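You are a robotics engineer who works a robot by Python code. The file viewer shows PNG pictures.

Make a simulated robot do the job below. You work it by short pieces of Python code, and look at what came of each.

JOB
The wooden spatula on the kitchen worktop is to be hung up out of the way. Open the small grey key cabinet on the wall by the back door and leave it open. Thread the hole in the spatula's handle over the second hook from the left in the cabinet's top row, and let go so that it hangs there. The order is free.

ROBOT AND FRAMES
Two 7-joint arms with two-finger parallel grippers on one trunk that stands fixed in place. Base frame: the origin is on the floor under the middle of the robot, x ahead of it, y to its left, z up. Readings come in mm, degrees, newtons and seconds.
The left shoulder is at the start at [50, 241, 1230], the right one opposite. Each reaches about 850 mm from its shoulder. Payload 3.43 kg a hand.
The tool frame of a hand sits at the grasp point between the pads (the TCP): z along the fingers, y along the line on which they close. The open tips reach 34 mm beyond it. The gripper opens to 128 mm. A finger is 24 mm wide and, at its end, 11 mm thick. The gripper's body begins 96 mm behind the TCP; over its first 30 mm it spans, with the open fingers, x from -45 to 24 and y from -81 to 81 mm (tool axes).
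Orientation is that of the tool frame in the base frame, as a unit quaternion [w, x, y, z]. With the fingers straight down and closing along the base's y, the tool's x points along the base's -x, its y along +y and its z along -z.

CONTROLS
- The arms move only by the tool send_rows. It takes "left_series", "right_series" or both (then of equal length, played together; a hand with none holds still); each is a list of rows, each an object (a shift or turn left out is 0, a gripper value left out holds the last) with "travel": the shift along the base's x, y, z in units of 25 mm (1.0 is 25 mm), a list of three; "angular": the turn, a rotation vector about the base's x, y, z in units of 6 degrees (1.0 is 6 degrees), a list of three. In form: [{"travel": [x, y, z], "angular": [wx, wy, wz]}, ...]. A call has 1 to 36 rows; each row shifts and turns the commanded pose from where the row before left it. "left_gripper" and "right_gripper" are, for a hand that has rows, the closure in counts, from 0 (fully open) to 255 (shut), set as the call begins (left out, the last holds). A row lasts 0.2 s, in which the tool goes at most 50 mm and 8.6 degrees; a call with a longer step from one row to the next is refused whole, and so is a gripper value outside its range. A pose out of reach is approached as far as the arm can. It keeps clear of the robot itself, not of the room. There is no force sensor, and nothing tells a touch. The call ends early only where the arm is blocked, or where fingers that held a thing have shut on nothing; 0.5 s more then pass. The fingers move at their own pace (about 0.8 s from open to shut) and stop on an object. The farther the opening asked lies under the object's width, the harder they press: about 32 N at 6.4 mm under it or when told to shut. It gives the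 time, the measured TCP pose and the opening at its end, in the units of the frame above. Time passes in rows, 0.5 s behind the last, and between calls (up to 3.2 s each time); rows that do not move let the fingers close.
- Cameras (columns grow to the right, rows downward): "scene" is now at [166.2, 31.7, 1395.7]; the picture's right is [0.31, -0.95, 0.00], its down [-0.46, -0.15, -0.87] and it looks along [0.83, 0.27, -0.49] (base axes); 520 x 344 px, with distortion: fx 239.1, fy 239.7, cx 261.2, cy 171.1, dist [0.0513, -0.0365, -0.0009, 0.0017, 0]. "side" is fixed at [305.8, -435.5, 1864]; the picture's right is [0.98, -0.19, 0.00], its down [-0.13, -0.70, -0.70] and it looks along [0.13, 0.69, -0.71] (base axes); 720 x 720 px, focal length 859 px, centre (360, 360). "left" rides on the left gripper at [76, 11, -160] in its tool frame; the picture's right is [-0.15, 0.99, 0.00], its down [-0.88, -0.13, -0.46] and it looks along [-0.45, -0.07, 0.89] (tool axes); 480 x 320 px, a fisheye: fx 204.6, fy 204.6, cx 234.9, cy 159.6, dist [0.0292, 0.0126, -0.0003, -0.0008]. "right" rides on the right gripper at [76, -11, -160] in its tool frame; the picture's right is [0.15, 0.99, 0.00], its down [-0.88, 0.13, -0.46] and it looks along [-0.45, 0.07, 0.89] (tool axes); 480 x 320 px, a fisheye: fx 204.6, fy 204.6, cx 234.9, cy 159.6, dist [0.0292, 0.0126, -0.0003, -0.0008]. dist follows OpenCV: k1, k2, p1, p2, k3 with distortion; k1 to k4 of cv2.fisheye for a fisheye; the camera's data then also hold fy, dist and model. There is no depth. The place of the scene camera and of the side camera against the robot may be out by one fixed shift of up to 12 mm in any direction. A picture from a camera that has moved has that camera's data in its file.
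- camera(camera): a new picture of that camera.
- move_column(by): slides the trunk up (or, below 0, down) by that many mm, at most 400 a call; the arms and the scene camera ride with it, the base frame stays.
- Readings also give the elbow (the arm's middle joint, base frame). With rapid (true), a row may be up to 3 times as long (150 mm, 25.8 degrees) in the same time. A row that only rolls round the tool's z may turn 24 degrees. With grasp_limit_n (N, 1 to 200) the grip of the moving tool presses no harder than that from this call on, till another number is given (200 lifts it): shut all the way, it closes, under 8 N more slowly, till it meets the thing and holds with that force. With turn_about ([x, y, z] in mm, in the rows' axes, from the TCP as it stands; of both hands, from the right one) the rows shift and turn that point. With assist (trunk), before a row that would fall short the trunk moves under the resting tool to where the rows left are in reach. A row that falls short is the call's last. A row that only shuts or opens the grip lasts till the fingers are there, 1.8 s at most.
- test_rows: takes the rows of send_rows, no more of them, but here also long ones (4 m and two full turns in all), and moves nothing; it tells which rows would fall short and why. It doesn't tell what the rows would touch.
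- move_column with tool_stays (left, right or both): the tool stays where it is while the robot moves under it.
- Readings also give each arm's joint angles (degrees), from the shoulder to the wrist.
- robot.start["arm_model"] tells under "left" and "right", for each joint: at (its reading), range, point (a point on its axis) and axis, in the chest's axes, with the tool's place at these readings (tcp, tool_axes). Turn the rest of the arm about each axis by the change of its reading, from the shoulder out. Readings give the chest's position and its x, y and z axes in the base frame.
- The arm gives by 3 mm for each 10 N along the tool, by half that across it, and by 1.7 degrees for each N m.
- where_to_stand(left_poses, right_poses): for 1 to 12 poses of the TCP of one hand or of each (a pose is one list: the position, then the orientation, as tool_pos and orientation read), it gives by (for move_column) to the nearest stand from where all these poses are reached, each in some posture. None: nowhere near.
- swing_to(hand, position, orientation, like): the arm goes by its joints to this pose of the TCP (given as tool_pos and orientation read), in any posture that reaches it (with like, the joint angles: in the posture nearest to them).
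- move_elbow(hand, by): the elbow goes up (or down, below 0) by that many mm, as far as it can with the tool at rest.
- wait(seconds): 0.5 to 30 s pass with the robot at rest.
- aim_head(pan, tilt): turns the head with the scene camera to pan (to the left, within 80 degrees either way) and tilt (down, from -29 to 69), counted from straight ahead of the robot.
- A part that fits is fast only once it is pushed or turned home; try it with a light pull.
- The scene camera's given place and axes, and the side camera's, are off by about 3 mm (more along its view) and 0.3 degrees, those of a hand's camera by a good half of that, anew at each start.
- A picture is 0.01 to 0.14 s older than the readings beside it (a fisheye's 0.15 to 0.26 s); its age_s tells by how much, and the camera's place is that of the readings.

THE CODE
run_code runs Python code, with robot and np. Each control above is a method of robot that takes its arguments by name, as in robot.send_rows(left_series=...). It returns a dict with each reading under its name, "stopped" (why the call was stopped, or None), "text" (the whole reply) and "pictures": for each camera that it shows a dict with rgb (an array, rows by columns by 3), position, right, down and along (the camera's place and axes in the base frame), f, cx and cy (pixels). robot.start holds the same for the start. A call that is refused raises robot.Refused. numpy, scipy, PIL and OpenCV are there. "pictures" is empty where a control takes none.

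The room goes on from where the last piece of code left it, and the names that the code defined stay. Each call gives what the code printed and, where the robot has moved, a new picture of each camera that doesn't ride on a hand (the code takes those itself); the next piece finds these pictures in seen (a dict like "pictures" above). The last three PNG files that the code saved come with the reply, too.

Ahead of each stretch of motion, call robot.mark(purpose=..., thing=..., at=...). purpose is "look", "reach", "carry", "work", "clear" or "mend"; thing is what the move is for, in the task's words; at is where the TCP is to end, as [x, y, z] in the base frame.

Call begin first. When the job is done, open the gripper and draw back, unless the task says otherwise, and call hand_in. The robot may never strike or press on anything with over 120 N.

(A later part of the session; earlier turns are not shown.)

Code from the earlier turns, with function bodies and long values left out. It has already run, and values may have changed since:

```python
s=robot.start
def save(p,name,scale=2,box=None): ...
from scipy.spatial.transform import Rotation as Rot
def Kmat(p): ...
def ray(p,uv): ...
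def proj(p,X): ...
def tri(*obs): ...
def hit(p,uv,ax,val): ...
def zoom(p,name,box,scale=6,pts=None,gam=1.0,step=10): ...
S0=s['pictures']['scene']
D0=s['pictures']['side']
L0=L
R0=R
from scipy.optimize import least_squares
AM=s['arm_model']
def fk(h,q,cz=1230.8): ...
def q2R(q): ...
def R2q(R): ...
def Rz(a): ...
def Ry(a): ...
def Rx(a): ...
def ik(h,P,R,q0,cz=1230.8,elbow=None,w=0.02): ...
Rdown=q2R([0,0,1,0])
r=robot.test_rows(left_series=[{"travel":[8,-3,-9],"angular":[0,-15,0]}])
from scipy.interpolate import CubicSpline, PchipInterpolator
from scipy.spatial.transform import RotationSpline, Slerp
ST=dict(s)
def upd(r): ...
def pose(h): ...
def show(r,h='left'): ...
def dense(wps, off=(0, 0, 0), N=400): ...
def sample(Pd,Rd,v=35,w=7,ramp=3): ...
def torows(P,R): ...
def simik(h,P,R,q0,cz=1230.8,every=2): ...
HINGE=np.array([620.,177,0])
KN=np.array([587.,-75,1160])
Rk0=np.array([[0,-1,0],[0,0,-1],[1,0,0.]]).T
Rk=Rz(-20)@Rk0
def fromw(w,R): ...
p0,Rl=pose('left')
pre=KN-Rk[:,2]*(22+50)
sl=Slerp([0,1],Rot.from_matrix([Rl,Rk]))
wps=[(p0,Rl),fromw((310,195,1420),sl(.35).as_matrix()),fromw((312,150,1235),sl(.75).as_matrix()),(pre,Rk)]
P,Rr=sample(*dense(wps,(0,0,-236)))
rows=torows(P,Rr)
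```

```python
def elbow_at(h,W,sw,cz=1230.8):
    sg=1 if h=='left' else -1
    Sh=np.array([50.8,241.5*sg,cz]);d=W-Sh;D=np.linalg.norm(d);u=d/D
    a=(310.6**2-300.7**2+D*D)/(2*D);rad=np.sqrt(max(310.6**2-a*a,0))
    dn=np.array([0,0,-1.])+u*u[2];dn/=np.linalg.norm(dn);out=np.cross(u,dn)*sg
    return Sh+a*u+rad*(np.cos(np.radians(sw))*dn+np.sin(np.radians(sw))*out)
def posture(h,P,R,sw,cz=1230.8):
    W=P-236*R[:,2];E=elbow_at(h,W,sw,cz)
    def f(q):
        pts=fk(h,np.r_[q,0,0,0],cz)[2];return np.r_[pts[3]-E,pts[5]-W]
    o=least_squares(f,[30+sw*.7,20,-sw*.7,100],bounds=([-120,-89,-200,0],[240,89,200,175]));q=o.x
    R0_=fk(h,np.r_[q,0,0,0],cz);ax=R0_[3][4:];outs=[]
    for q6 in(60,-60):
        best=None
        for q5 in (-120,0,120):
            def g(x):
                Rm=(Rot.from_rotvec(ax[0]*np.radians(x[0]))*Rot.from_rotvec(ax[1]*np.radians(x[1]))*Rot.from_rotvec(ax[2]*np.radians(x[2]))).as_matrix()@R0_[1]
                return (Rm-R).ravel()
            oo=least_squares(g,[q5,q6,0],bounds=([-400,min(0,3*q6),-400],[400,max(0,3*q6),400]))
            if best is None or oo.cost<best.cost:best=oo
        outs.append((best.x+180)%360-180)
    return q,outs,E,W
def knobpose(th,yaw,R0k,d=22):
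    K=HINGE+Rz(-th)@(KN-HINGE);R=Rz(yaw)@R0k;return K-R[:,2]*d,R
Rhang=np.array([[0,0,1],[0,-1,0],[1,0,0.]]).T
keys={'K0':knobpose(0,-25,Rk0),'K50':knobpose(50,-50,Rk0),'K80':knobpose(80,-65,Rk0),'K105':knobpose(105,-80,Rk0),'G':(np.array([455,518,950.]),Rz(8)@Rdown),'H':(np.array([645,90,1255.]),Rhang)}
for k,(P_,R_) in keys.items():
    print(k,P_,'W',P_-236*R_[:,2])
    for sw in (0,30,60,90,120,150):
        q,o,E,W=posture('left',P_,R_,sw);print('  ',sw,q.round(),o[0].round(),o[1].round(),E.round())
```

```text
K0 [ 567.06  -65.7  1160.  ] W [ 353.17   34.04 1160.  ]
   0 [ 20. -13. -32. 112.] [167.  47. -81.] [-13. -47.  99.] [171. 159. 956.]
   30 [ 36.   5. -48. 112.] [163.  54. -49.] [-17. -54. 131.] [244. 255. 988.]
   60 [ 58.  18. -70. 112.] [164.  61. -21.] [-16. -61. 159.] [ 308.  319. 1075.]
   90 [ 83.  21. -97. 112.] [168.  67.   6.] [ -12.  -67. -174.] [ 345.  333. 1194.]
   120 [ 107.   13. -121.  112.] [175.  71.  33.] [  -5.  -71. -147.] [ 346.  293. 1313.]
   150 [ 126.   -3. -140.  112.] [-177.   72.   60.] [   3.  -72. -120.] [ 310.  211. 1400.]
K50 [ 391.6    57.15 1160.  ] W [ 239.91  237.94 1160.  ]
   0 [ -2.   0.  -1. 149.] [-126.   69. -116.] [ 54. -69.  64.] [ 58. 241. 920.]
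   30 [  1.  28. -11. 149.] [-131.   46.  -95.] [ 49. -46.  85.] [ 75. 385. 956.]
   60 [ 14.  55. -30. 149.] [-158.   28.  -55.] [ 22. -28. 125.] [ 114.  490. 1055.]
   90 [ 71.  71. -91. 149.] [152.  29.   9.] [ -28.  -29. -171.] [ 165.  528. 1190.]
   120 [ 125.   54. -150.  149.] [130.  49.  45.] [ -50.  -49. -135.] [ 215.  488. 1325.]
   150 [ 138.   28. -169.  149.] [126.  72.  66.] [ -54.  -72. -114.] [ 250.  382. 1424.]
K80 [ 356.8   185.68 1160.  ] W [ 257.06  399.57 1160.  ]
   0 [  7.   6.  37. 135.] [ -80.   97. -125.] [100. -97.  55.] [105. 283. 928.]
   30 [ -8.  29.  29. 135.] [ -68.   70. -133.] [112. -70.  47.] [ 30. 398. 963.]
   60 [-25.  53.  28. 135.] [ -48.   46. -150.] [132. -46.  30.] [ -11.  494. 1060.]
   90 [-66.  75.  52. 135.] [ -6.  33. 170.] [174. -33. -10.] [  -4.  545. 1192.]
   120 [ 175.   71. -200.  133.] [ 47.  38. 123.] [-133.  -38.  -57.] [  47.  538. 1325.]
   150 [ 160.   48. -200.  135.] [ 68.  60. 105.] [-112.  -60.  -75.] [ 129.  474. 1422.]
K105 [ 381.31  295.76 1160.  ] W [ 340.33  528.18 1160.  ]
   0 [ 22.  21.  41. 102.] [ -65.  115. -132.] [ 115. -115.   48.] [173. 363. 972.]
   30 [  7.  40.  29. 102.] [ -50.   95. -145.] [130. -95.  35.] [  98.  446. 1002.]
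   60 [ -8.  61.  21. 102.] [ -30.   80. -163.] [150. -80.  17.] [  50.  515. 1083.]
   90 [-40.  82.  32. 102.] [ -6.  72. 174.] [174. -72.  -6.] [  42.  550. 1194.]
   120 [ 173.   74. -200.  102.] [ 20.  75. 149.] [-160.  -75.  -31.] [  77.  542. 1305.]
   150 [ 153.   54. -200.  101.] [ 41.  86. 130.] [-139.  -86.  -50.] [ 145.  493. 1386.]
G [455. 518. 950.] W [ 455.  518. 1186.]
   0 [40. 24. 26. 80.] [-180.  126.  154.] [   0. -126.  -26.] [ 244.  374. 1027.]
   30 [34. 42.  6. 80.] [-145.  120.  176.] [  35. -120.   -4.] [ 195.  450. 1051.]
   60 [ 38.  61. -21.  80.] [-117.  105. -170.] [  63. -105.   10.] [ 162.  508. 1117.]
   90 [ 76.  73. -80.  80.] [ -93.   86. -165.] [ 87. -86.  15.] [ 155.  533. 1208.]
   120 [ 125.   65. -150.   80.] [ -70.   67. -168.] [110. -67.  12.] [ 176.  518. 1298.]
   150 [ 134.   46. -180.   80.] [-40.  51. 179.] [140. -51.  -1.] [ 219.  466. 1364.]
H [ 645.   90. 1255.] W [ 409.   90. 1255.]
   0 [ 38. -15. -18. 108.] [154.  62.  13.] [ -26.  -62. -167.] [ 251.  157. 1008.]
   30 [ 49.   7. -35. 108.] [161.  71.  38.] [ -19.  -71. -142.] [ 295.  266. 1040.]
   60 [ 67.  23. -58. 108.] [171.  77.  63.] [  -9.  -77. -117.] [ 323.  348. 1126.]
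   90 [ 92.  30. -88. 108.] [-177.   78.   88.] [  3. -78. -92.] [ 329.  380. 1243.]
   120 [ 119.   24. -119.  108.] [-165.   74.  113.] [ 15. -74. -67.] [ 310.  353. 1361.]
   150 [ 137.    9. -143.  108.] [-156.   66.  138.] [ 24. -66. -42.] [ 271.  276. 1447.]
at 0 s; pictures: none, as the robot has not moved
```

```python
print('wall cab',hit(S0,(55,24),0,698),hit(S0,(0,27),0,698))
PIT=40
Rk=Ry(-(90-PIT))@Rdown
print(Rk)
pre=KN-Rk[:,2]*(22+55)
wps=[(p0,Rl),fromw((300,165,1490),Ry(-25)@Rdown),(pre,Rk)]
P,Rr=sample(*dense(wps,(0,0,-236)));rows=torows(P,Rr);print(len(rows))
q=simik('left',P,Rr,ST['left_joint angles'])
print(robot.test_rows(left_series=rows)['text'])
arc=[(pre,Rk)]+[knobpose(t,-t,Rk) for t in range(0,121,10)]
P2=np.array([a for a,b in arc]);R2=Rot.from_matrix([b for a,b in arc])
q=simik('left',P2,R2,q,every=1)
print(robot.test_rows(left_series=rows+torows(P2,R2))['text'])
```

```text
wall cab [ 698.    774.26 1422.56] [ 698.   1020.19 1426.61]
[[-0.64  0.    0.77]
 [ 0.    1.    0.  ]
 [-0.77  0.   -0.64]]
17
0 [ 242.  186. 1387.] [ 168.   38. -109.   95.  -26.  115. -118.] el [ 111.  416. 1481.] wr [ 242.  186. 1623.] 0.0
2 [ 267.  186. 1366.] [ 166.   39. -110.   99.  -31.  110. -119.] el [ 117.  422. 1475.] wr [ 252.  186. 1601.] 0.0
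4 [ 319.  181. 1326.] [ 163.   41. -112.  106.  -41.   99. -120.] el [ 130.  430. 1465.] wr [ 272.  181. 1557.] 0.0
6 [ 373.  172. 1291.] [ 160.   41. -114.  112.  -53.   87. -118.] el [ 145.  429. 1460.] wr [ 291.  172. 1512.] 0.0
8 [ 428.  152. 1261.] [ 156.   37. -118.  115.  -66.   75. -112.] el [ 165.  416. 1461.] wr [ 310.  152. 1466.] 0.0
10 [ 468.  108. 1236.] [ 151.   29. -119.  115.  -77.   66. -102.] el [ 195.  374. 1472.] wr [ 326.  108. 1424.] 0.0
12 [ 494.   51. 1218.] [ 147.   17. -120.  110.  -84.   62.  -92.] el [ 223.  315. 1479.] wr [ 337.   51. 1394.] 0.0
14 [ 514.  -11. 1209.] [ 144.    5. -119.  103.  -88.   61.  -85.] el [ 241.  252. 1476.] wr [ 344.  -11. 1373.] 0.0
16 [ 526.  -64. 1209.] [ 142.   -4. -118.   94.  -89.   62.  -83.] el [ 248.  200. 1467.] wr [ 347.  -64. 1363.] 0.0
17 [ 528.  -75. 1209.] [ 141.   -6. -118.   92.  -89.   62.  -82.] el [ 249.  190. 1464.] wr [ 347.  -75. 1361.] 0.0
left hand would fall short: row 12, 13, 14, 15, 16, 17 (row 12: the arm would meet the other arm; short by 8.0 mm and 1.0 degrees; another posture of the arm reaches the last pose; with assist the robot looks for a place from which the rows are in reach)
0 [ 528.  -75. 1209.] [ 141.   -6. -118.   92.  -89.   62.  -82.] el [ 249.  190. 1464.] wr [ 347.  -75. 1361.] 0.0
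1 [ 570.  -75. 1174.] [ 135.   -9. -123.   86.  -93.   58.  -83.] el [ 274.  179. 1438.] wr [ 389.  -75. 1326.] 0.0
2 [ 527.  -63. 1174.] [ 139.   -0. -121.  102. -100.   52.  -81.] el [ 261.  223. 1459.] wr [ 349.  -31. 1326.] 0.0
3 [ 487.  -43. 1174.] [ 142.    9. -121.  115. -106.   47.  -82.] el [ 248.  274. 1469.] wr [ 317.   19. 1326.] 0.0
4 [ 451.  -16. 1174.] [ 145.   20. -122.  127. -111.   41.  -87.] el [ 231.  332. 1467.] wr [ 294.   74. 1326.] 0.0
5 [ 420.   16. 1174.] [ 148.   32. -126.  135. -110.   32. -100.] el [ 204.  392. 1455.] wr [ 281.  132. 1326.] 0.0
6 [ 395.   53. 1174.] [ 150.   47. -131.  139.  -95.   27. -131.] el [ 172.  457. 1418.] wr [ 279.  192. 1326.] 0.0
7 [ 377.   94. 1174.] [ 145.   65. -126.  138.  -72.   35. -171.] el [ 145.  516. 1343.] wr [ 286.  251. 1326.] 0.0
8 [ 366.  138. 1174.] [  46.   26.    1.  136.  -89.  115. -172.] el [ 267.  377. 1053.] wr [ 288.  294. 1341.] 25.2
9 [ 363.  182. 1174.] [  49.   32.    5.  133.  -75.  115. -172.] el [ 262.  406. 1073.] wr [ 286.  323. 1361.] 67.9
10 [ 368.  227. 1174.] [  51.   36.    6.  130.  -65.  115. -172.] el [ 258.  424. 1089.] wr [ 287.  344. 1377.] 117.8
11 [ 380.  270. 1174.] [  53.   38.    8.  126.  -56.  115. -172.] el [ 257.  433. 1099.] wr [ 291.  361. 1389.] 172.3
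12 [ 400.  310. 1174.] [  54.   38.    8.  122.  -49.  115. -172.] el [ 259.  434. 1104.] wr [ 302.  376. 1396.] 229.3
13 [ 427.  346. 1174.] [  55.   36.    9.  117.  -42.  115. -172.] el [ 265.  428. 1103.] wr [ 321.  393. 1397.] 286.5
left hand would fall short: row 12, 13, 14, 15, 16, 17, 18, 19, 20, 21, 25, 26, 27, 28, 29, 30 (row 12: the arm would meet the other arm; short by 8.0 mm and 1.0 degrees; another posture of the arm reaches the last pose; with assist the robot looks for a place from which the rows are in reach)
at 0 s; pictures: scene, side
```

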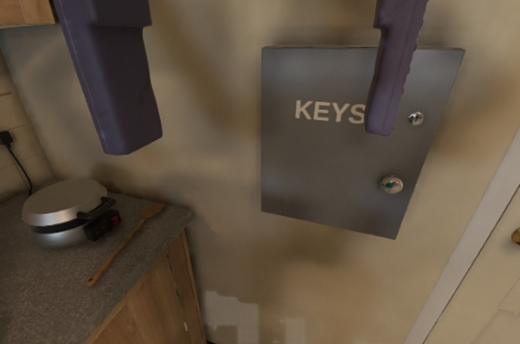

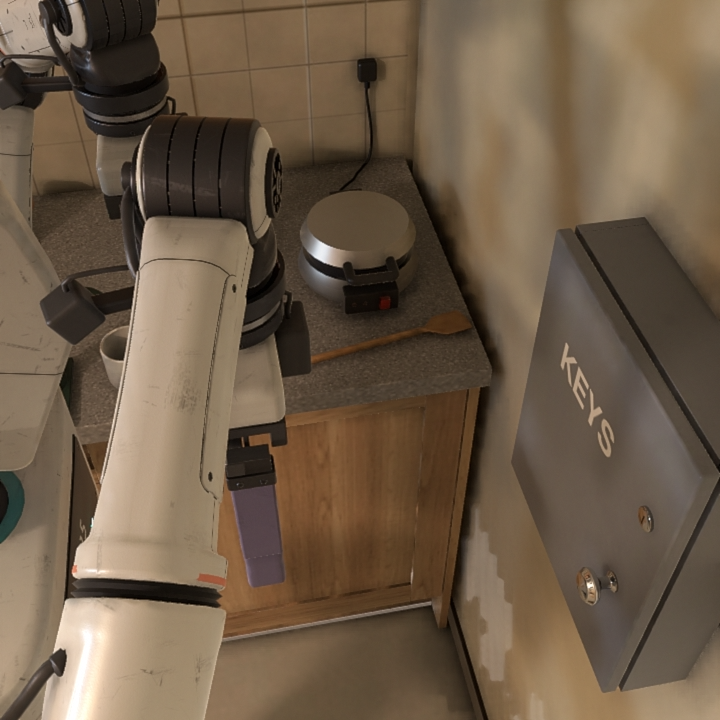

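```python
Rk=Ry(-(90-PIT))@Rz(180)@Rdown
pre=KN-Rk[:,2]*(22+55)
def Rt(t): return Ry(-(90-PIT)*t)@Rz(180*t)@Rdown
wps=[(p0,Rl),fromw((290,170,1530),Rt(.33)),fromw((325,80,1440),Rt(.68)),(pre,Rk)]
P,Rr=sample(*dense(wps,(0,0,-236)),w=8.3);rows=torows(P,Rr);print(len(rows))
q=simik('left',P,Rr,ST['left_joint angles'],every=3)
pr,RR=pose('right')
Pr_,Rr_=sample(*dense([(pr,RR),((290,-330,1250),RR)]),v=22);rr=torows(Pr_,Rr_);print(len(rr))
Z={"travel":[0,0,0],"angular":[0,0,0]}
rr=rr+[Z]*(len(rows)-len(rr))
print(robot.test_rows(left_series=rows,right_series=rr)['text'])
arc=[(pre,Rk)]+[knobpose(t,-t,Rk) for t in range(0,121,15)]
P2=np.array([a for a,b in arc]);R2=Rot.from_matrix([b for a,b in arc])
q=simik('left',P2,R2,q,every=1)
ar=torows(P2,R2)
print(robot.test_rows(left_series=rows+ar,right_series=rr+[Z]*len(ar))['text'])
```

```text
25
0 [ 242.  186. 1387.] [ 168.   38. -109.   95.  -26.  115. -118.] el [ 111.  416. 1481.] wr [ 242.  186. 1623.] 0.0
3 [ 274.  179. 1363.] [ 169.   38. -114.  100.  -30.  106. -106.] el [ 108.  418. 1480.] wr [ 256.  185. 1598.] 0.0
6 [ 321.  174. 1329.] [ 170.   37. -121.  105.  -36.   95.  -86.] el [ 106.  414. 1483.] wr [ 276.  178. 1561.] 0.0
9 [ 363.  169. 1300.] [ 170.   34. -127.  109.  -42.   83.  -63.] el [ 109.  404. 1489.] wr [ 292.  168. 1525.] 0.0
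12 [ 402.  146. 1275.] [ 170.   28. -132.  111.  -46.   70.  -38.] el [ 113.  373. 1505.] wr [ 306.  143. 1491.] 0.0
15 [ 439.  106. 1255.] [ 170.   17. -137.  111.  -47.   56.  -10.] el [ 118.  318. 1524.] wr [ 319.  104. 1458.] 0.0
18 [ 471.   56. 1236.] [ 170.    3. -141.  109.  -46.   42.   18.] el [ 120.  245. 1534.] wr [ 330.   58. 1425.] 0.0
21 [ 502.   -8. 1222.] [ 170.  -14. -144.  103.  -41.   31.   46.] el [ 119.  156. 1522.] wr [ 339.   -2. 1393.] 0.0
24 [ 525.  -68. 1211.] [ 164.  -23. -141.   93.  -52.   34.   82.] el [ 141.  109. 1497.] wr [ 346.  -66. 1365.] 0.0
25 [ 528.  -75. 1209.] [ 163.  -23. -140.   92.  -56.   36.   87.] el [ 149.  108. 1494.] wr [ 347.  -75. 1361.] 0.0
16
every row is in reach
0 [ 528.  -75. 1209.] [ 163.  -23. -140.   92.  -56.   36.   87.] el [ 149.  108. 1494.] wr [ 347.  -75. 1361.] 0.0
1 [ 570.  -75. 1174.] [ 151.  -23. -142.   86.  -67.   36.   92.] el [ 200.  109. 1469.] wr [ 389.  -75. 1326.] 0.0
2 [ 507.  -54. 1174.] [ 164.  -17. -142.  109.  -83.   18.  102.] el [ 146.  142. 1509.] wr [ 332.   -7. 1326.] 0.0
3 [ 451.  -16. 1174.] [ 161.    7. -137.  127. -114.   21.  108.] el [ 166.  266. 1518.] wr [ 294.   74. 1326.] 0.0
4 [ 407.   34. 1174.] [ 166.   23. -147.  137. -125.    8.   96.] el [ 135.  353. 1508.] wr [ 279.  162. 1326.] 0.0
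5 [ 377.   94. 1174.] [ 149.   63. -131.  138.  -70.   33.    8.] el [ 140.  512. 1355.] wr [ 286.  251. 1326.] 0.0
6 [ 364.  160. 1174.] [ 145.   79. -128.  129.  -47.   53.  -34.] el [ 104.  543. 1285.] wr [ 317.  335. 1326.] 0.0
7 [ 368.  227. 1174.] [ 140.   80. -127.  113.  -34.   73.  -62.] el [ 105.  544. 1277.] wr [ 368.  408. 1326.] 0.0
8 [ 389.  290. 1174.] [ 132.   71. -126.   91.  -27.   92.  -86.] el [ 144.  530. 1299.] wr [ 436.  465. 1326.] 0.0
9 [ 427.  346. 1174.] [ 120.   56. -124.   62.  -26.  112. -109.] el [ 217.  490. 1315.] wr [ 517.  503. 1326.] 0.0
every row is in reach
at 0 s; pictures: scene, side
```

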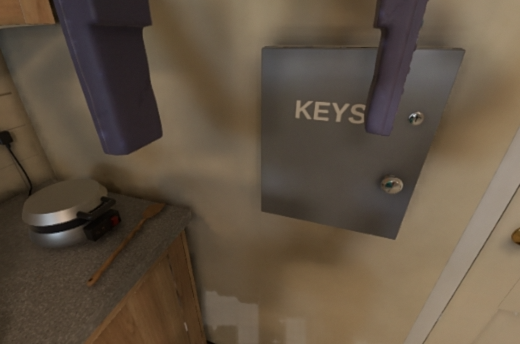

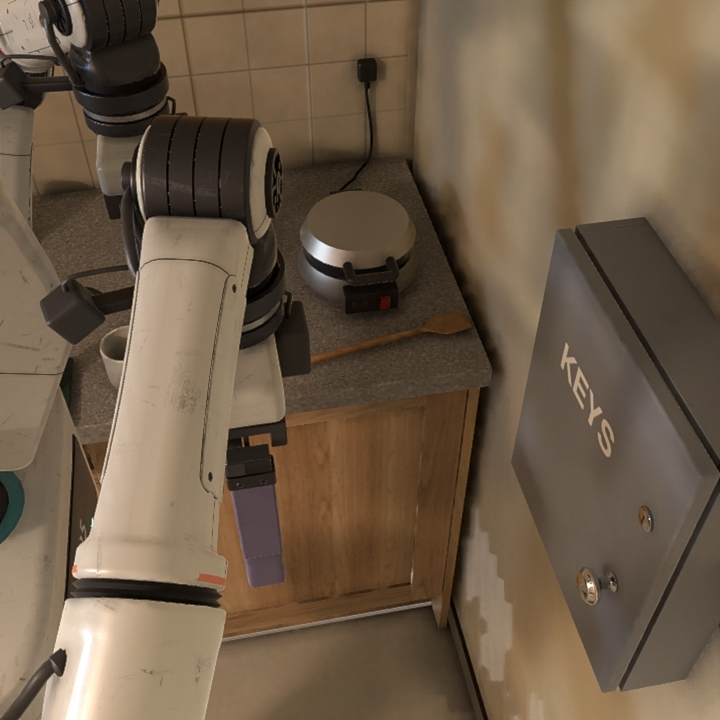

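```python
robot.mark(purpose="reach",thing="key cabinet's door knob",at=[float(x) for x in KN-Rk[:,2]*22])
r=robot.send_rows(left_series=rows,right_series=rr,left_gripper=130);show(r);show(r,'right')
L1=robot.camera(camera='left')['pictures']['left'];save(L1,'l.png')
print(proj(L1,KN))
```

```text
stopped None t 5.5
{'left_tool_pos': [528.1, -75.5, 1209.6], 'left_orientation': [0.0, 0.906, -0.001, 0.422], 'left_finger_gap': 63.0, 'left_joint angles': [145.2, -8.3, -121.8, 91.8, -85.1, 57.3, 97.2], 'left_elbow': [231.1, 182.8, 1473.2], "left joints allow a turn about the tool's z of": [270.0, -70.0]} [0.7, 0.2, 1230.8]
stopped None t 5.5
{'right_tool_pos': [290.9, -329.8, 1250.0], 'right_orientation': [0.0, -0.001, 1.0, 0.001], 'right_finger_gap': 128.1, 'right_joint angles': [157.2, 68.5, -114.1, 114.6, -51.1, 115.3, -130.1], 'right_elbow': [108.3, -523.3, 1349.5], "right joints allow a turn about the tool's z of": [300.0, -40.0]} [0.7, 0.2, 1230.8]
[[235.62 127.75]]
at 6 s; pictures: scene, side, l.png
```

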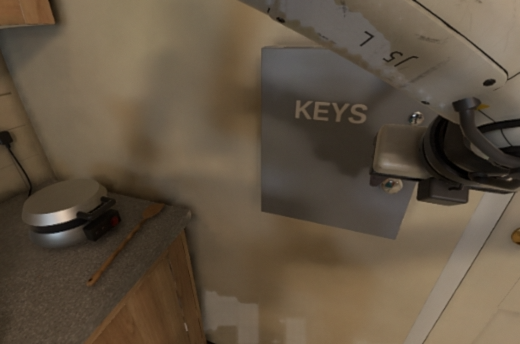

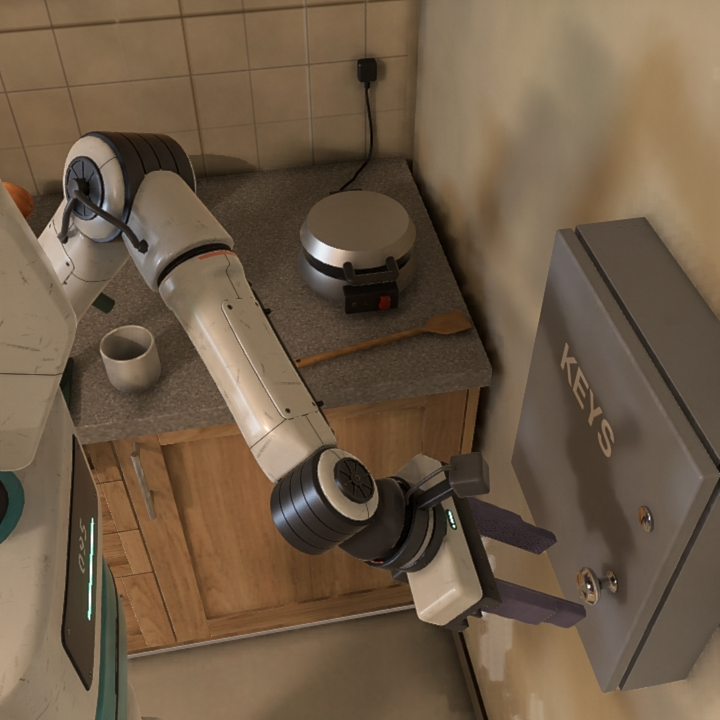

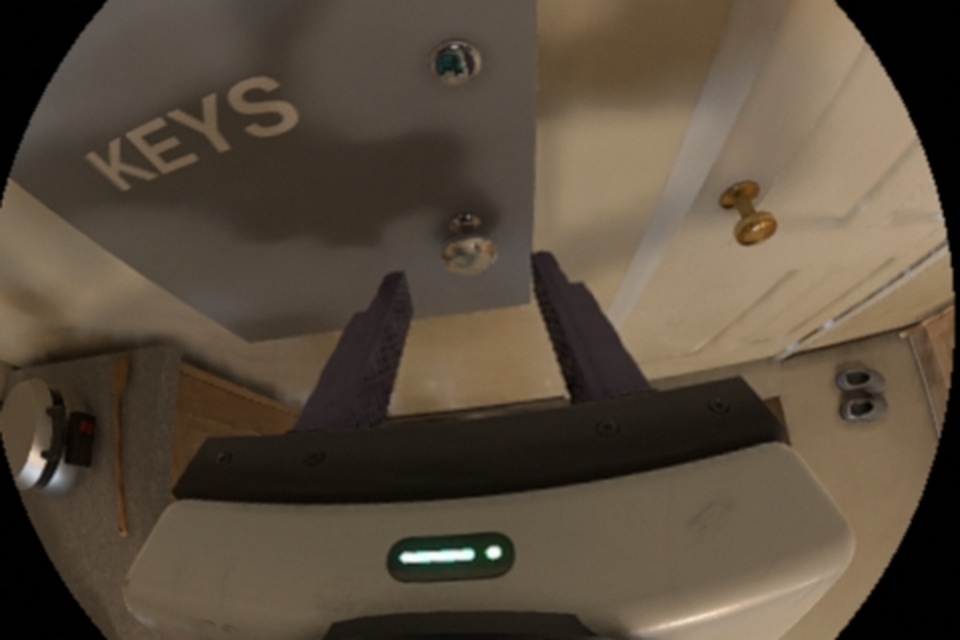

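```python
D1=seen['side'];S1=seen['scene']
p,Rl=pose('left')
tips=[p+Rl@np.array([x,y,34]) for x in(-7,7) for y in(-31.5,31.5)]
zoom(L1,'a.png',(185,95,295,165),9,gam=.7,pts=proj(L1,tips+[KN]))
zoom(D1,'b.png',(510,510,640,640),7,gam=.7,pts=proj(D1,tips+[KN]))
print(tri((L1,(234.2,127)),(S0,(391.5,184.5)),(D0,(588,585.5))))
print(tri((L1,(234.2,127)),(S0,(391.5,184.5))),tri((L1,(234.2,127)),(D0,(588,585.5))))
print('lock',tri((L1,(227.5,31)),(S0,(415.5,118)),(D0,(645,518))))
print('BL',tri((L1,(123.5,170.5)),(S0,(261,210.7)),(D0,(510.5,461)),(R0,(290.7,199))))
print('BR',tri((L1,(264.5,151)),(S0,(395,239)),(D0,(602,691.5)),(R0,(201,189))))
```

```text
(array([ 586.91,  -75.37, 1162.1 ]), [1.9, 1.6, 2.8])
(array([ 584.86,  -73.98, 1165.2 ]), [0.3, 0.3]) (array([ 589.78,  -73.75, 1155.05]), [1.5, 1.5])
lock (array([ 608.8 ,  -84.93, 1277.39]), [1.5, 1.6, 2.5])
BL (array([ 612.51,  179.26, 1019.73]), [2.8, 1.5, 3.6, 2.3])
BR (array([ 614.03, -118.27, 1018.19]), [1.7, 1.8, 1.9, 2.0])
at 6 s; pictures: a.png, b.png
```

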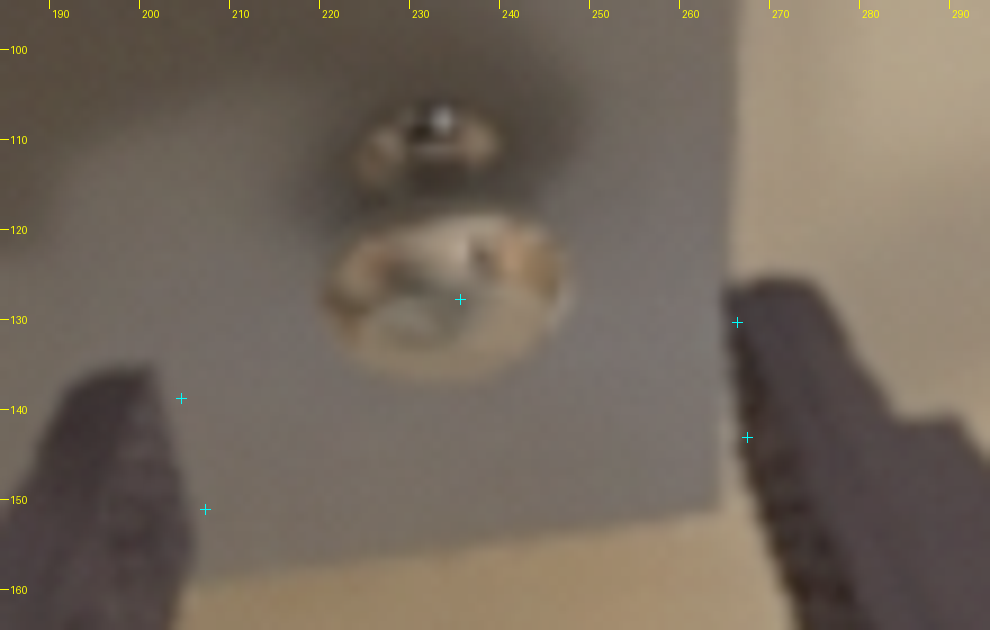

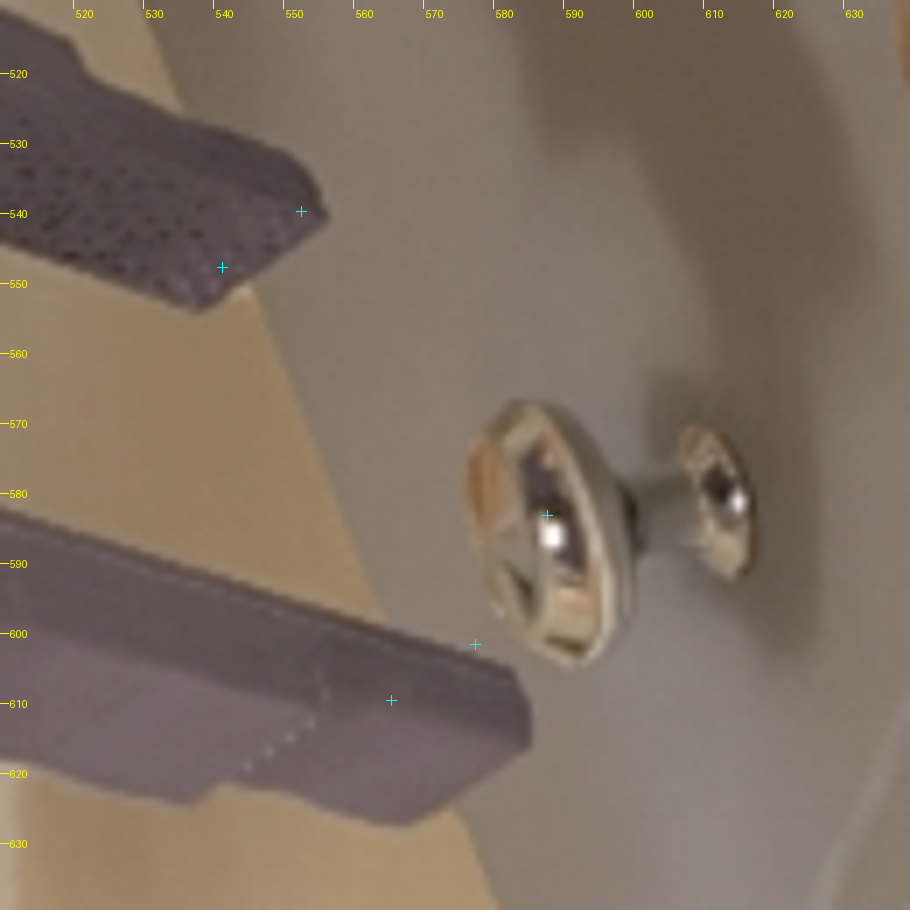

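```python
KN=np.array([586.5,-76,1162])
def go(wps,h='left',v=35,w=7.5,off=(0,0,0),test=False,ramp=3,**kw):
    P,Rr=sample(*dense([pose(h)]+list(wps),off),v=v,w=w,ramp=ramp);rows=torows(P,Rr)
    if test:
        print(len(rows),robot.test_rows(**{h+'_series':rows})['text']);return P,Rr
    r=robot.send_rows(**{h+'_series':rows},**kw);show(r,h);return r
r=go([(KN-Rk[:,2]*20.5,Rk)],v=20,ramp=2)
r=robot.send_rows(left_series=[Z],left_gripper=255,grasp_limit_n=22);show(r)
L2=robot.camera(camera='left')['pictures']['left'];save(L2,'l.png')
D2=robot.camera(camera='side')['pictures']['side'];zoom(D2,'b.png',(510,510,660,670),6,gam=.7)
```

```text
stopped None t 6.8
{'left_tool_pos': [570.7, -75.2, 1174.3], 'left_orientation': [0.001, 0.906, -0.003, 0.422], 'left_finger_gap': 63.0, 'left_joint angles': [136.0, -9.3, -123.9, 85.6, -91.9, 56.4, 96.5], 'left_elbow': [271.6, 172.3, 1441.2], "left joints allow a turn about the tool's z of": [260.0, -80.0]} [0.8, 0.3, 1230.5]
stopped None t 8.8
{'left_tool_pos': [570.4, -73.9, 1173.4], 'left_orientation': [-0.004, 0.906, 0.003, 0.424], 'left_finger_gap': 34.1, 'left_joint angles': [136.1, -9.4, -124.0, 85.6, -91.7, 56.9, 96.7], 'left_elbow': [266.6, 174.0, 1439.0], "left joints allow a turn about the tool's z of": [260.0, -80.0]} [0.8, 0.8, 1230.5]
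at 9 s; pictures: scene, side, l.png, b.png
```

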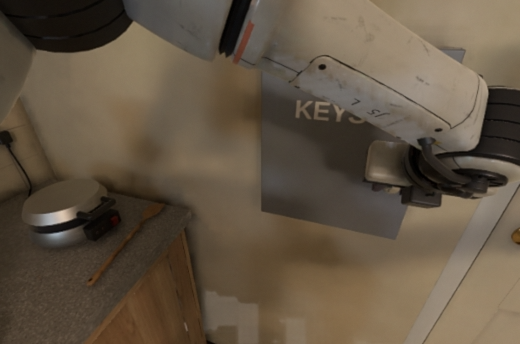

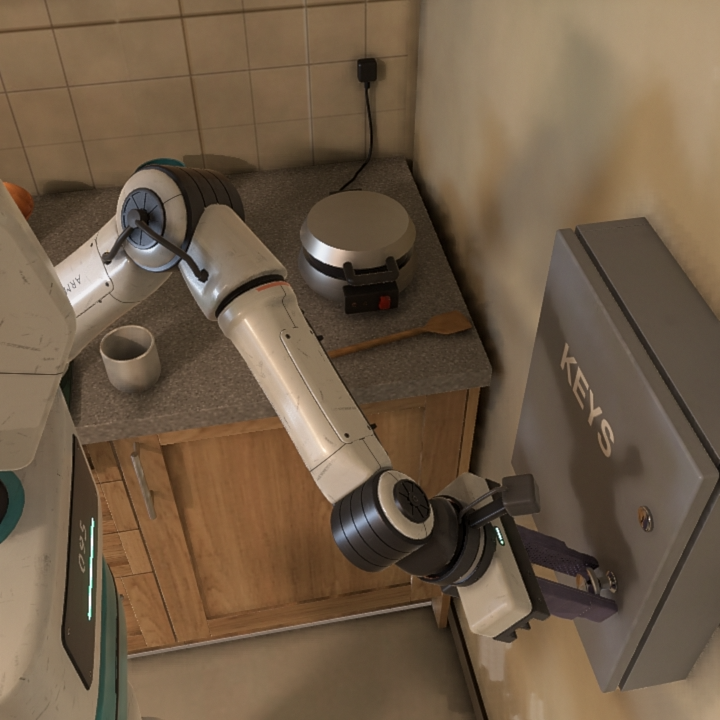

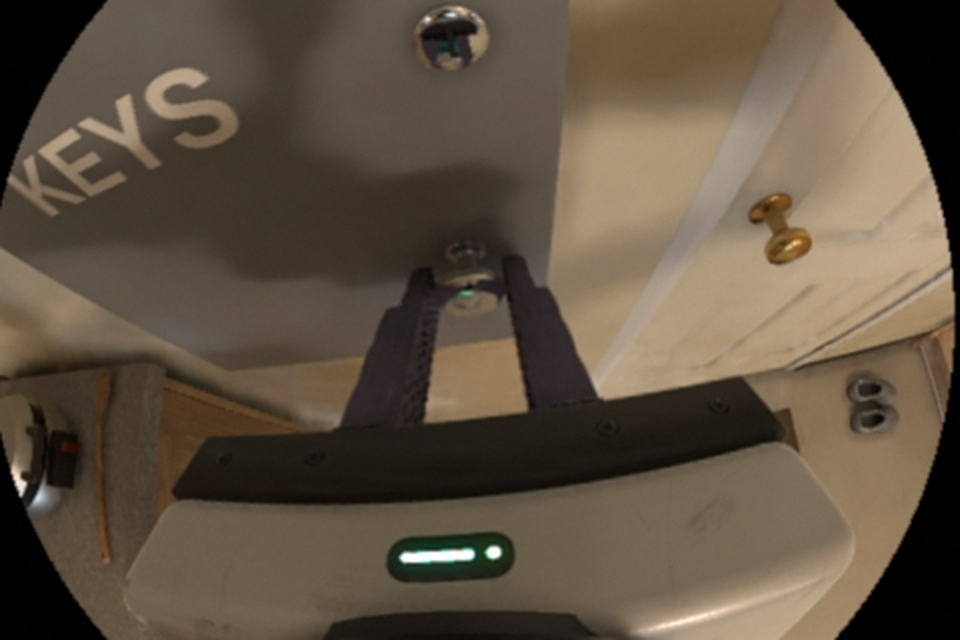

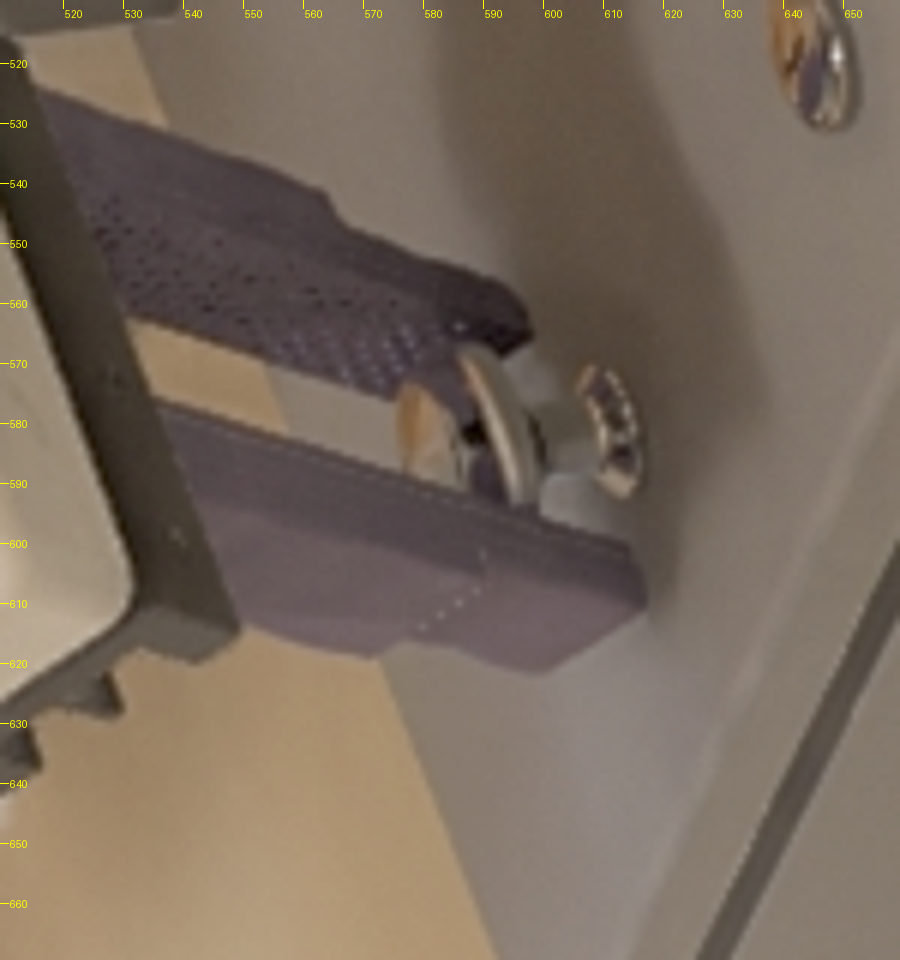

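```python
HINGE=np.array([620.,177,0])
CMD=[np.array([570.7,-75.5,1175.1]),Rk.copy()]
T0=np.array([570.6,-73.7,1174.3])
def arcpose(t,H=None):
    H=HINGE if H is None else H
    return H+Rz(-t)@(T0-H),Rz(-t)@Rk
def play(poses,test=False,**kw):
    ps=[tuple(CMD)]+list(poses)
    rows=torows(np.array([a for a,b in ps]),Rot.from_matrix([b for a,b in ps]))
    if test: print(robot.test_rows(left_series=rows)['text']);return
    r=robot.send_rows(left_series=rows,**kw);show(r);CMD[:]=ps[-1]
    p,R_=pose('left');print('dev',p-CMD[0],'tool',CMD[1].T@(p-CMD[0]),'rot',np.degrees(Rot.from_matrix(R_@CMD[1].T).as_rotvec()))
    return r
robot.mark(purpose="work",thing="key cabinet's door",at=[float(x) for x in arcpose(105)[0]])
r=play([arcpose(t) for t in (0.7,2,4,7,11,15,19,23,26.5,29,30)])
L3=robot.camera(camera='left')['pictures']['left'];save(L3,'l.png')
```

```text
stopped None t 11.4
{'left_tool_pos': [447.3, -18.4, 1175.1], 'left_orientation': [0.114, 0.873, -0.238, 0.41], 'left_finger_gap': 34.1, 'left_joint angles': [147.1, 18.9, -124.0, 126.9, -111.5, 37.7, 94.6], 'left_elbow': [219.3, 327.2, 1476.4], "left joints allow a turn about the tool's z of": [310.0, -90.0]} [-0.6, 0.7, 1229.8]
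dev [-4.57 -2.99  0.8 ] tool [-0.97  4.87 -2.4 ] rot [-0.38 -0.21 -0.6 ]
at 11 s; pictures: scene, side, l.png
```

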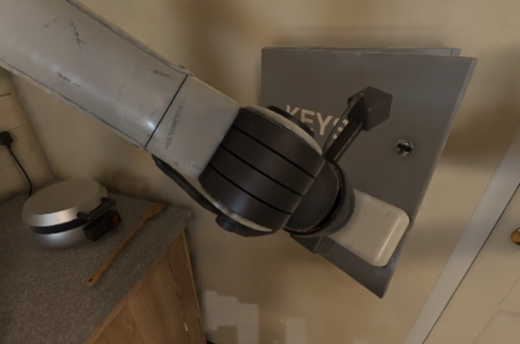

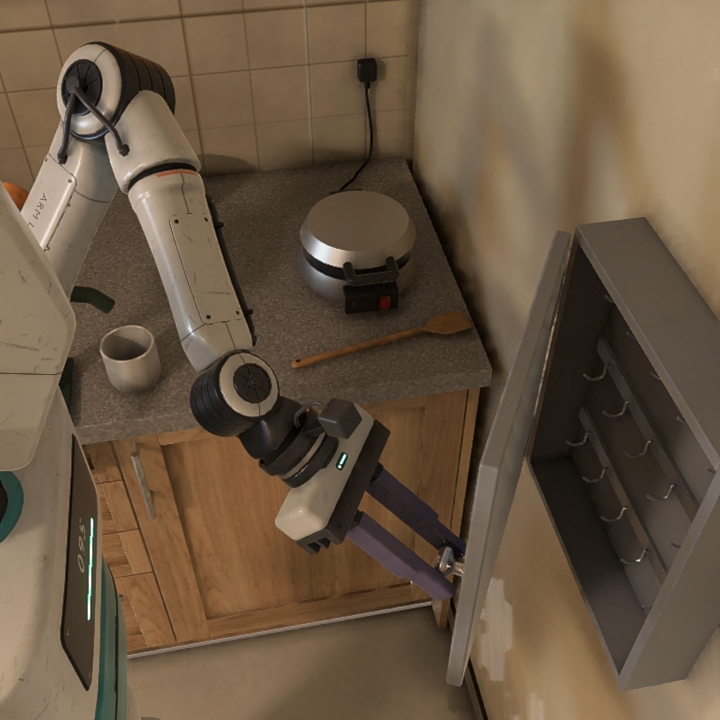

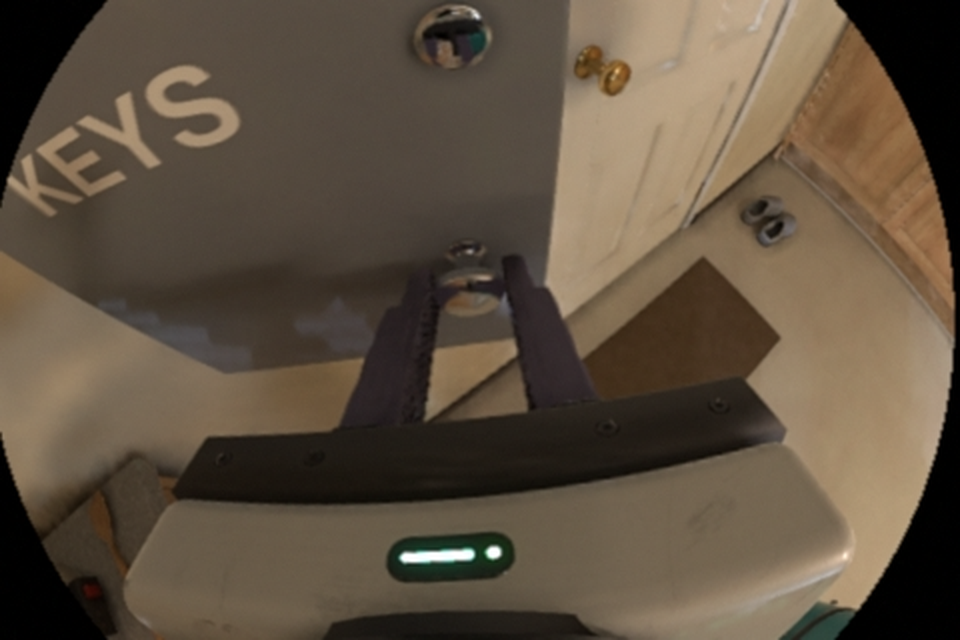

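```python
D3=seen['side'];S3=seen['scene']
zoom(D0,'a.png',(540,205,600,255),14,gam=.7);zoom(D3,'b.png',(540,205,600,255),14,gam=.7)
zoom(D3,'c.png',(555,275,705,585),4,gam=.6)
pa=np.array([570.4,-73.9,1173.4]);Ra=q2R([-0.004,0.906,0.003,0.424]);pb,Rb=pose('left')
ka=pa+Ra[:,2]*24;kb=pb+Rb[:,2]*24;print(ka,kb,np.degrees(Rot.from_matrix(Rb@Ra.T).as_rotvec()))
for th in (30,30.3,30.6,31,31.3):
    M=Rz(-th)[:2,:2];print(th,np.linalg.solve(np.eye(2)-M,kb[:2]-M@ka[:2]))
```

```text
[ 588.83  -73.67 1158.02] [ 463.18  -27.86 1159.79] [ -0.54  -0.08 -31.11]
30 [611.47 183.7 ]
30.3 [610.59 181.26]
30.6 [609.72 178.88]
31 [608.58 175.77]
31.3 [607.75 173.49]
at 11 s; pictures: a.png, b.png, c.png
```

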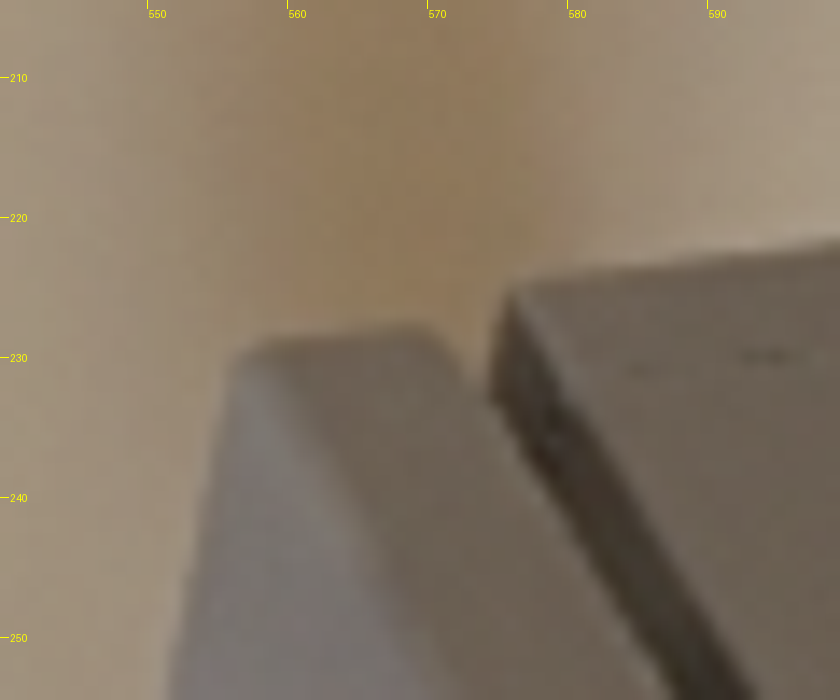

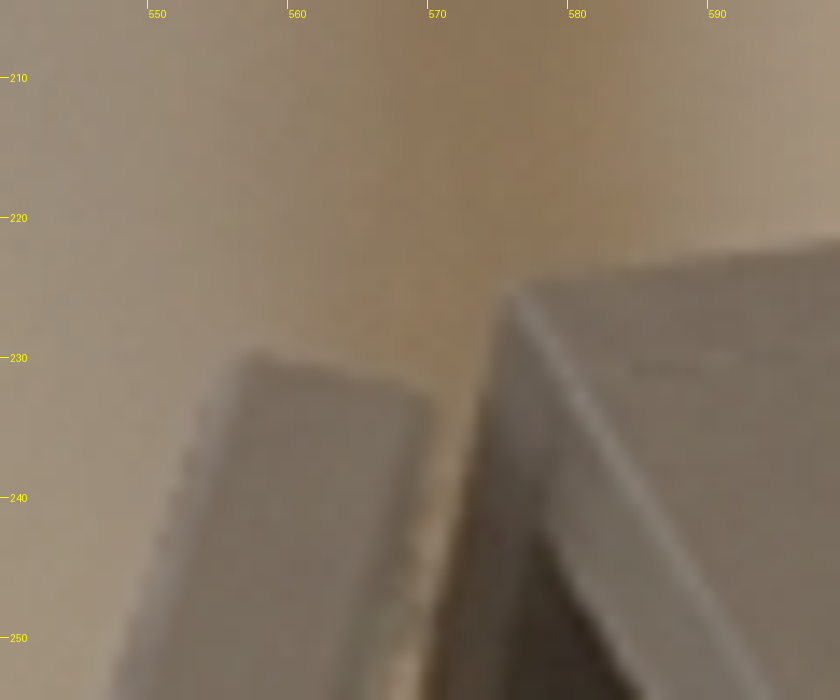

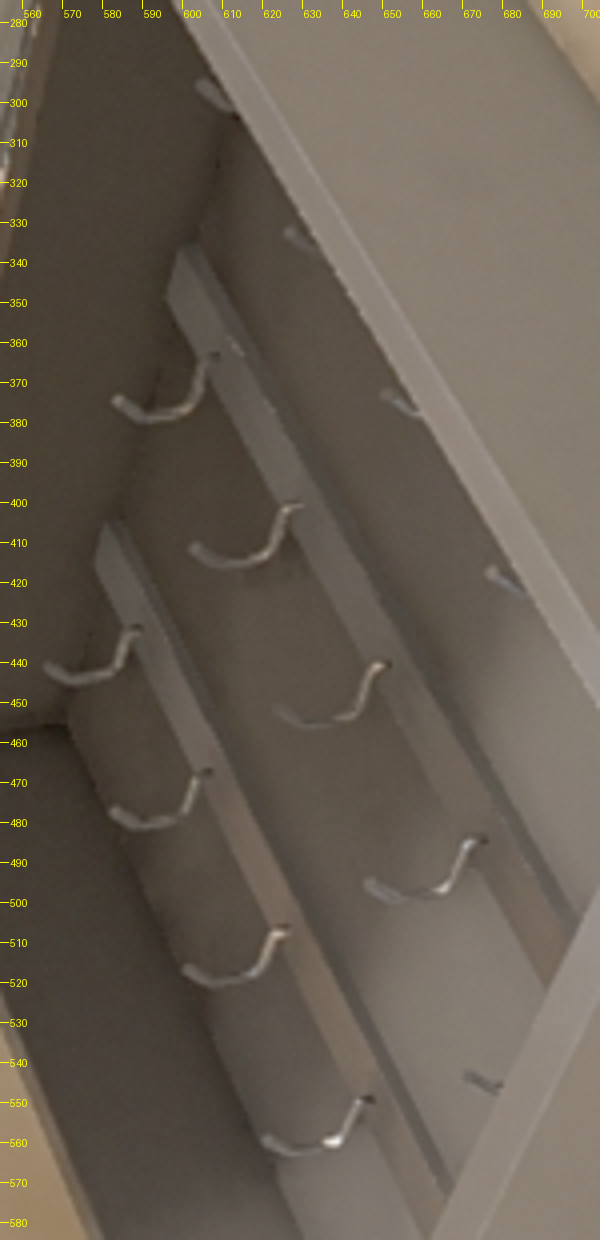

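```python
HINGE=np.array([609.2,176.5,0])
ths=[32.5,35,39,43.5,48,52.5,57,61.5,66,70.5,75,79.5,83.5,86.5,88]
play([arcpose(t) for t in ths],test=True)
r=play([arcpose(t) for t in ths])
L4=robot.camera(camera='left')['pictures']['left'];save(L4,'l.png')
```

```text
every row is in reach
stopped None t 14.8
{'left_tool_pos': [355.9, 203.3, 1174.2], 'left_orientation': [0.298, 0.65, -0.629, 0.304], 'left_finger_gap': 34.3, 'left_joint angles': [129.7, 81.7, -114.0, 118.2, -37.5, 69.8, -55.2], 'left_elbow': [102.8, 542.6, 1264.2], "left joints allow a turn about the tool's z of": [120.0, -230.0]} [-0.7, -1.0, 1230.1]
dev [-1.91 -3.04 -0.1 ] tool [1.84 2.01 2.34] rot [-0.42  0.27 -0.25]
at 15 s; pictures: scene, side, l.png
```

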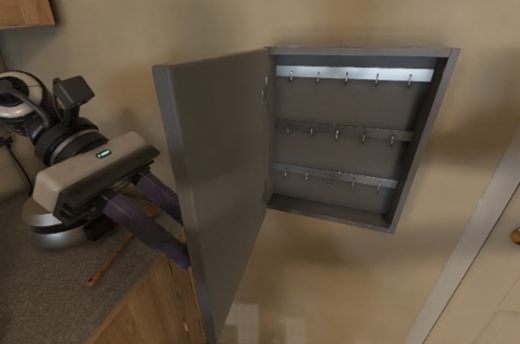

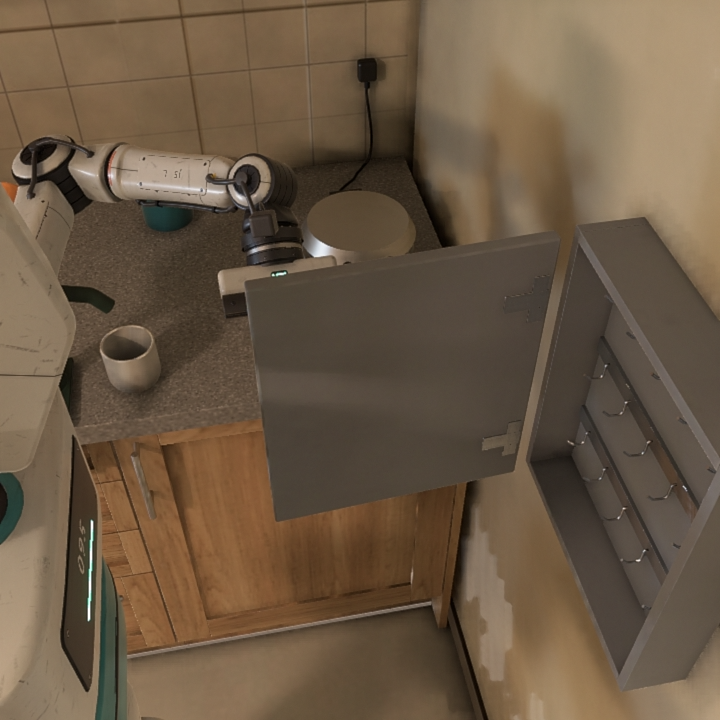

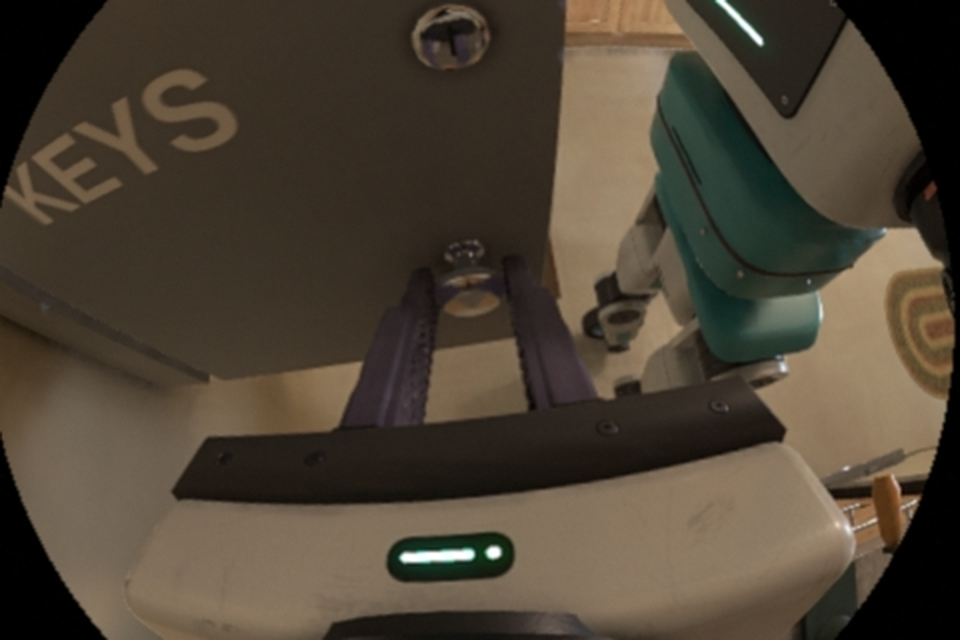

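```python
D4=seen['side'];S4=seen['scene']
def avg(cam,n=8):
    ps=[robot.camera(camera=cam)['pictures'][cam] for i in range(n)]
    p=dict(ps[-1]);p['rgb']=np.mean([x['rgb'] for x in ps],0);return p
print(S4['position'],S4['along'])
zoom(S4,'a.png',(265,40,375,190),8,gam=.6)
zoom(D4,'b.png',(575,360,675,510),8,gam=.6)
pc,Rc=pose('left');kc=pc+Rc[:,2]*24
o=least_squares(lambda x:[np.linalg.norm(k[:2]-x[:2])-x[2] for k in(ka,kb,kc)],[610,176,250]);print(o.x)
a=robot.camera(camera='side');print(a.get('t'),np.abs(a['pictures']['side']['rgb'].astype(float)-D4['rgb']).mean())
```

```text
[ 165.6   30.8 1395.9] [ 0.83  0.27 -0.49]
[609.71 178.87 253.39]
None 0.8006976594650206
at 15 s; pictures: a.png, b.png
```

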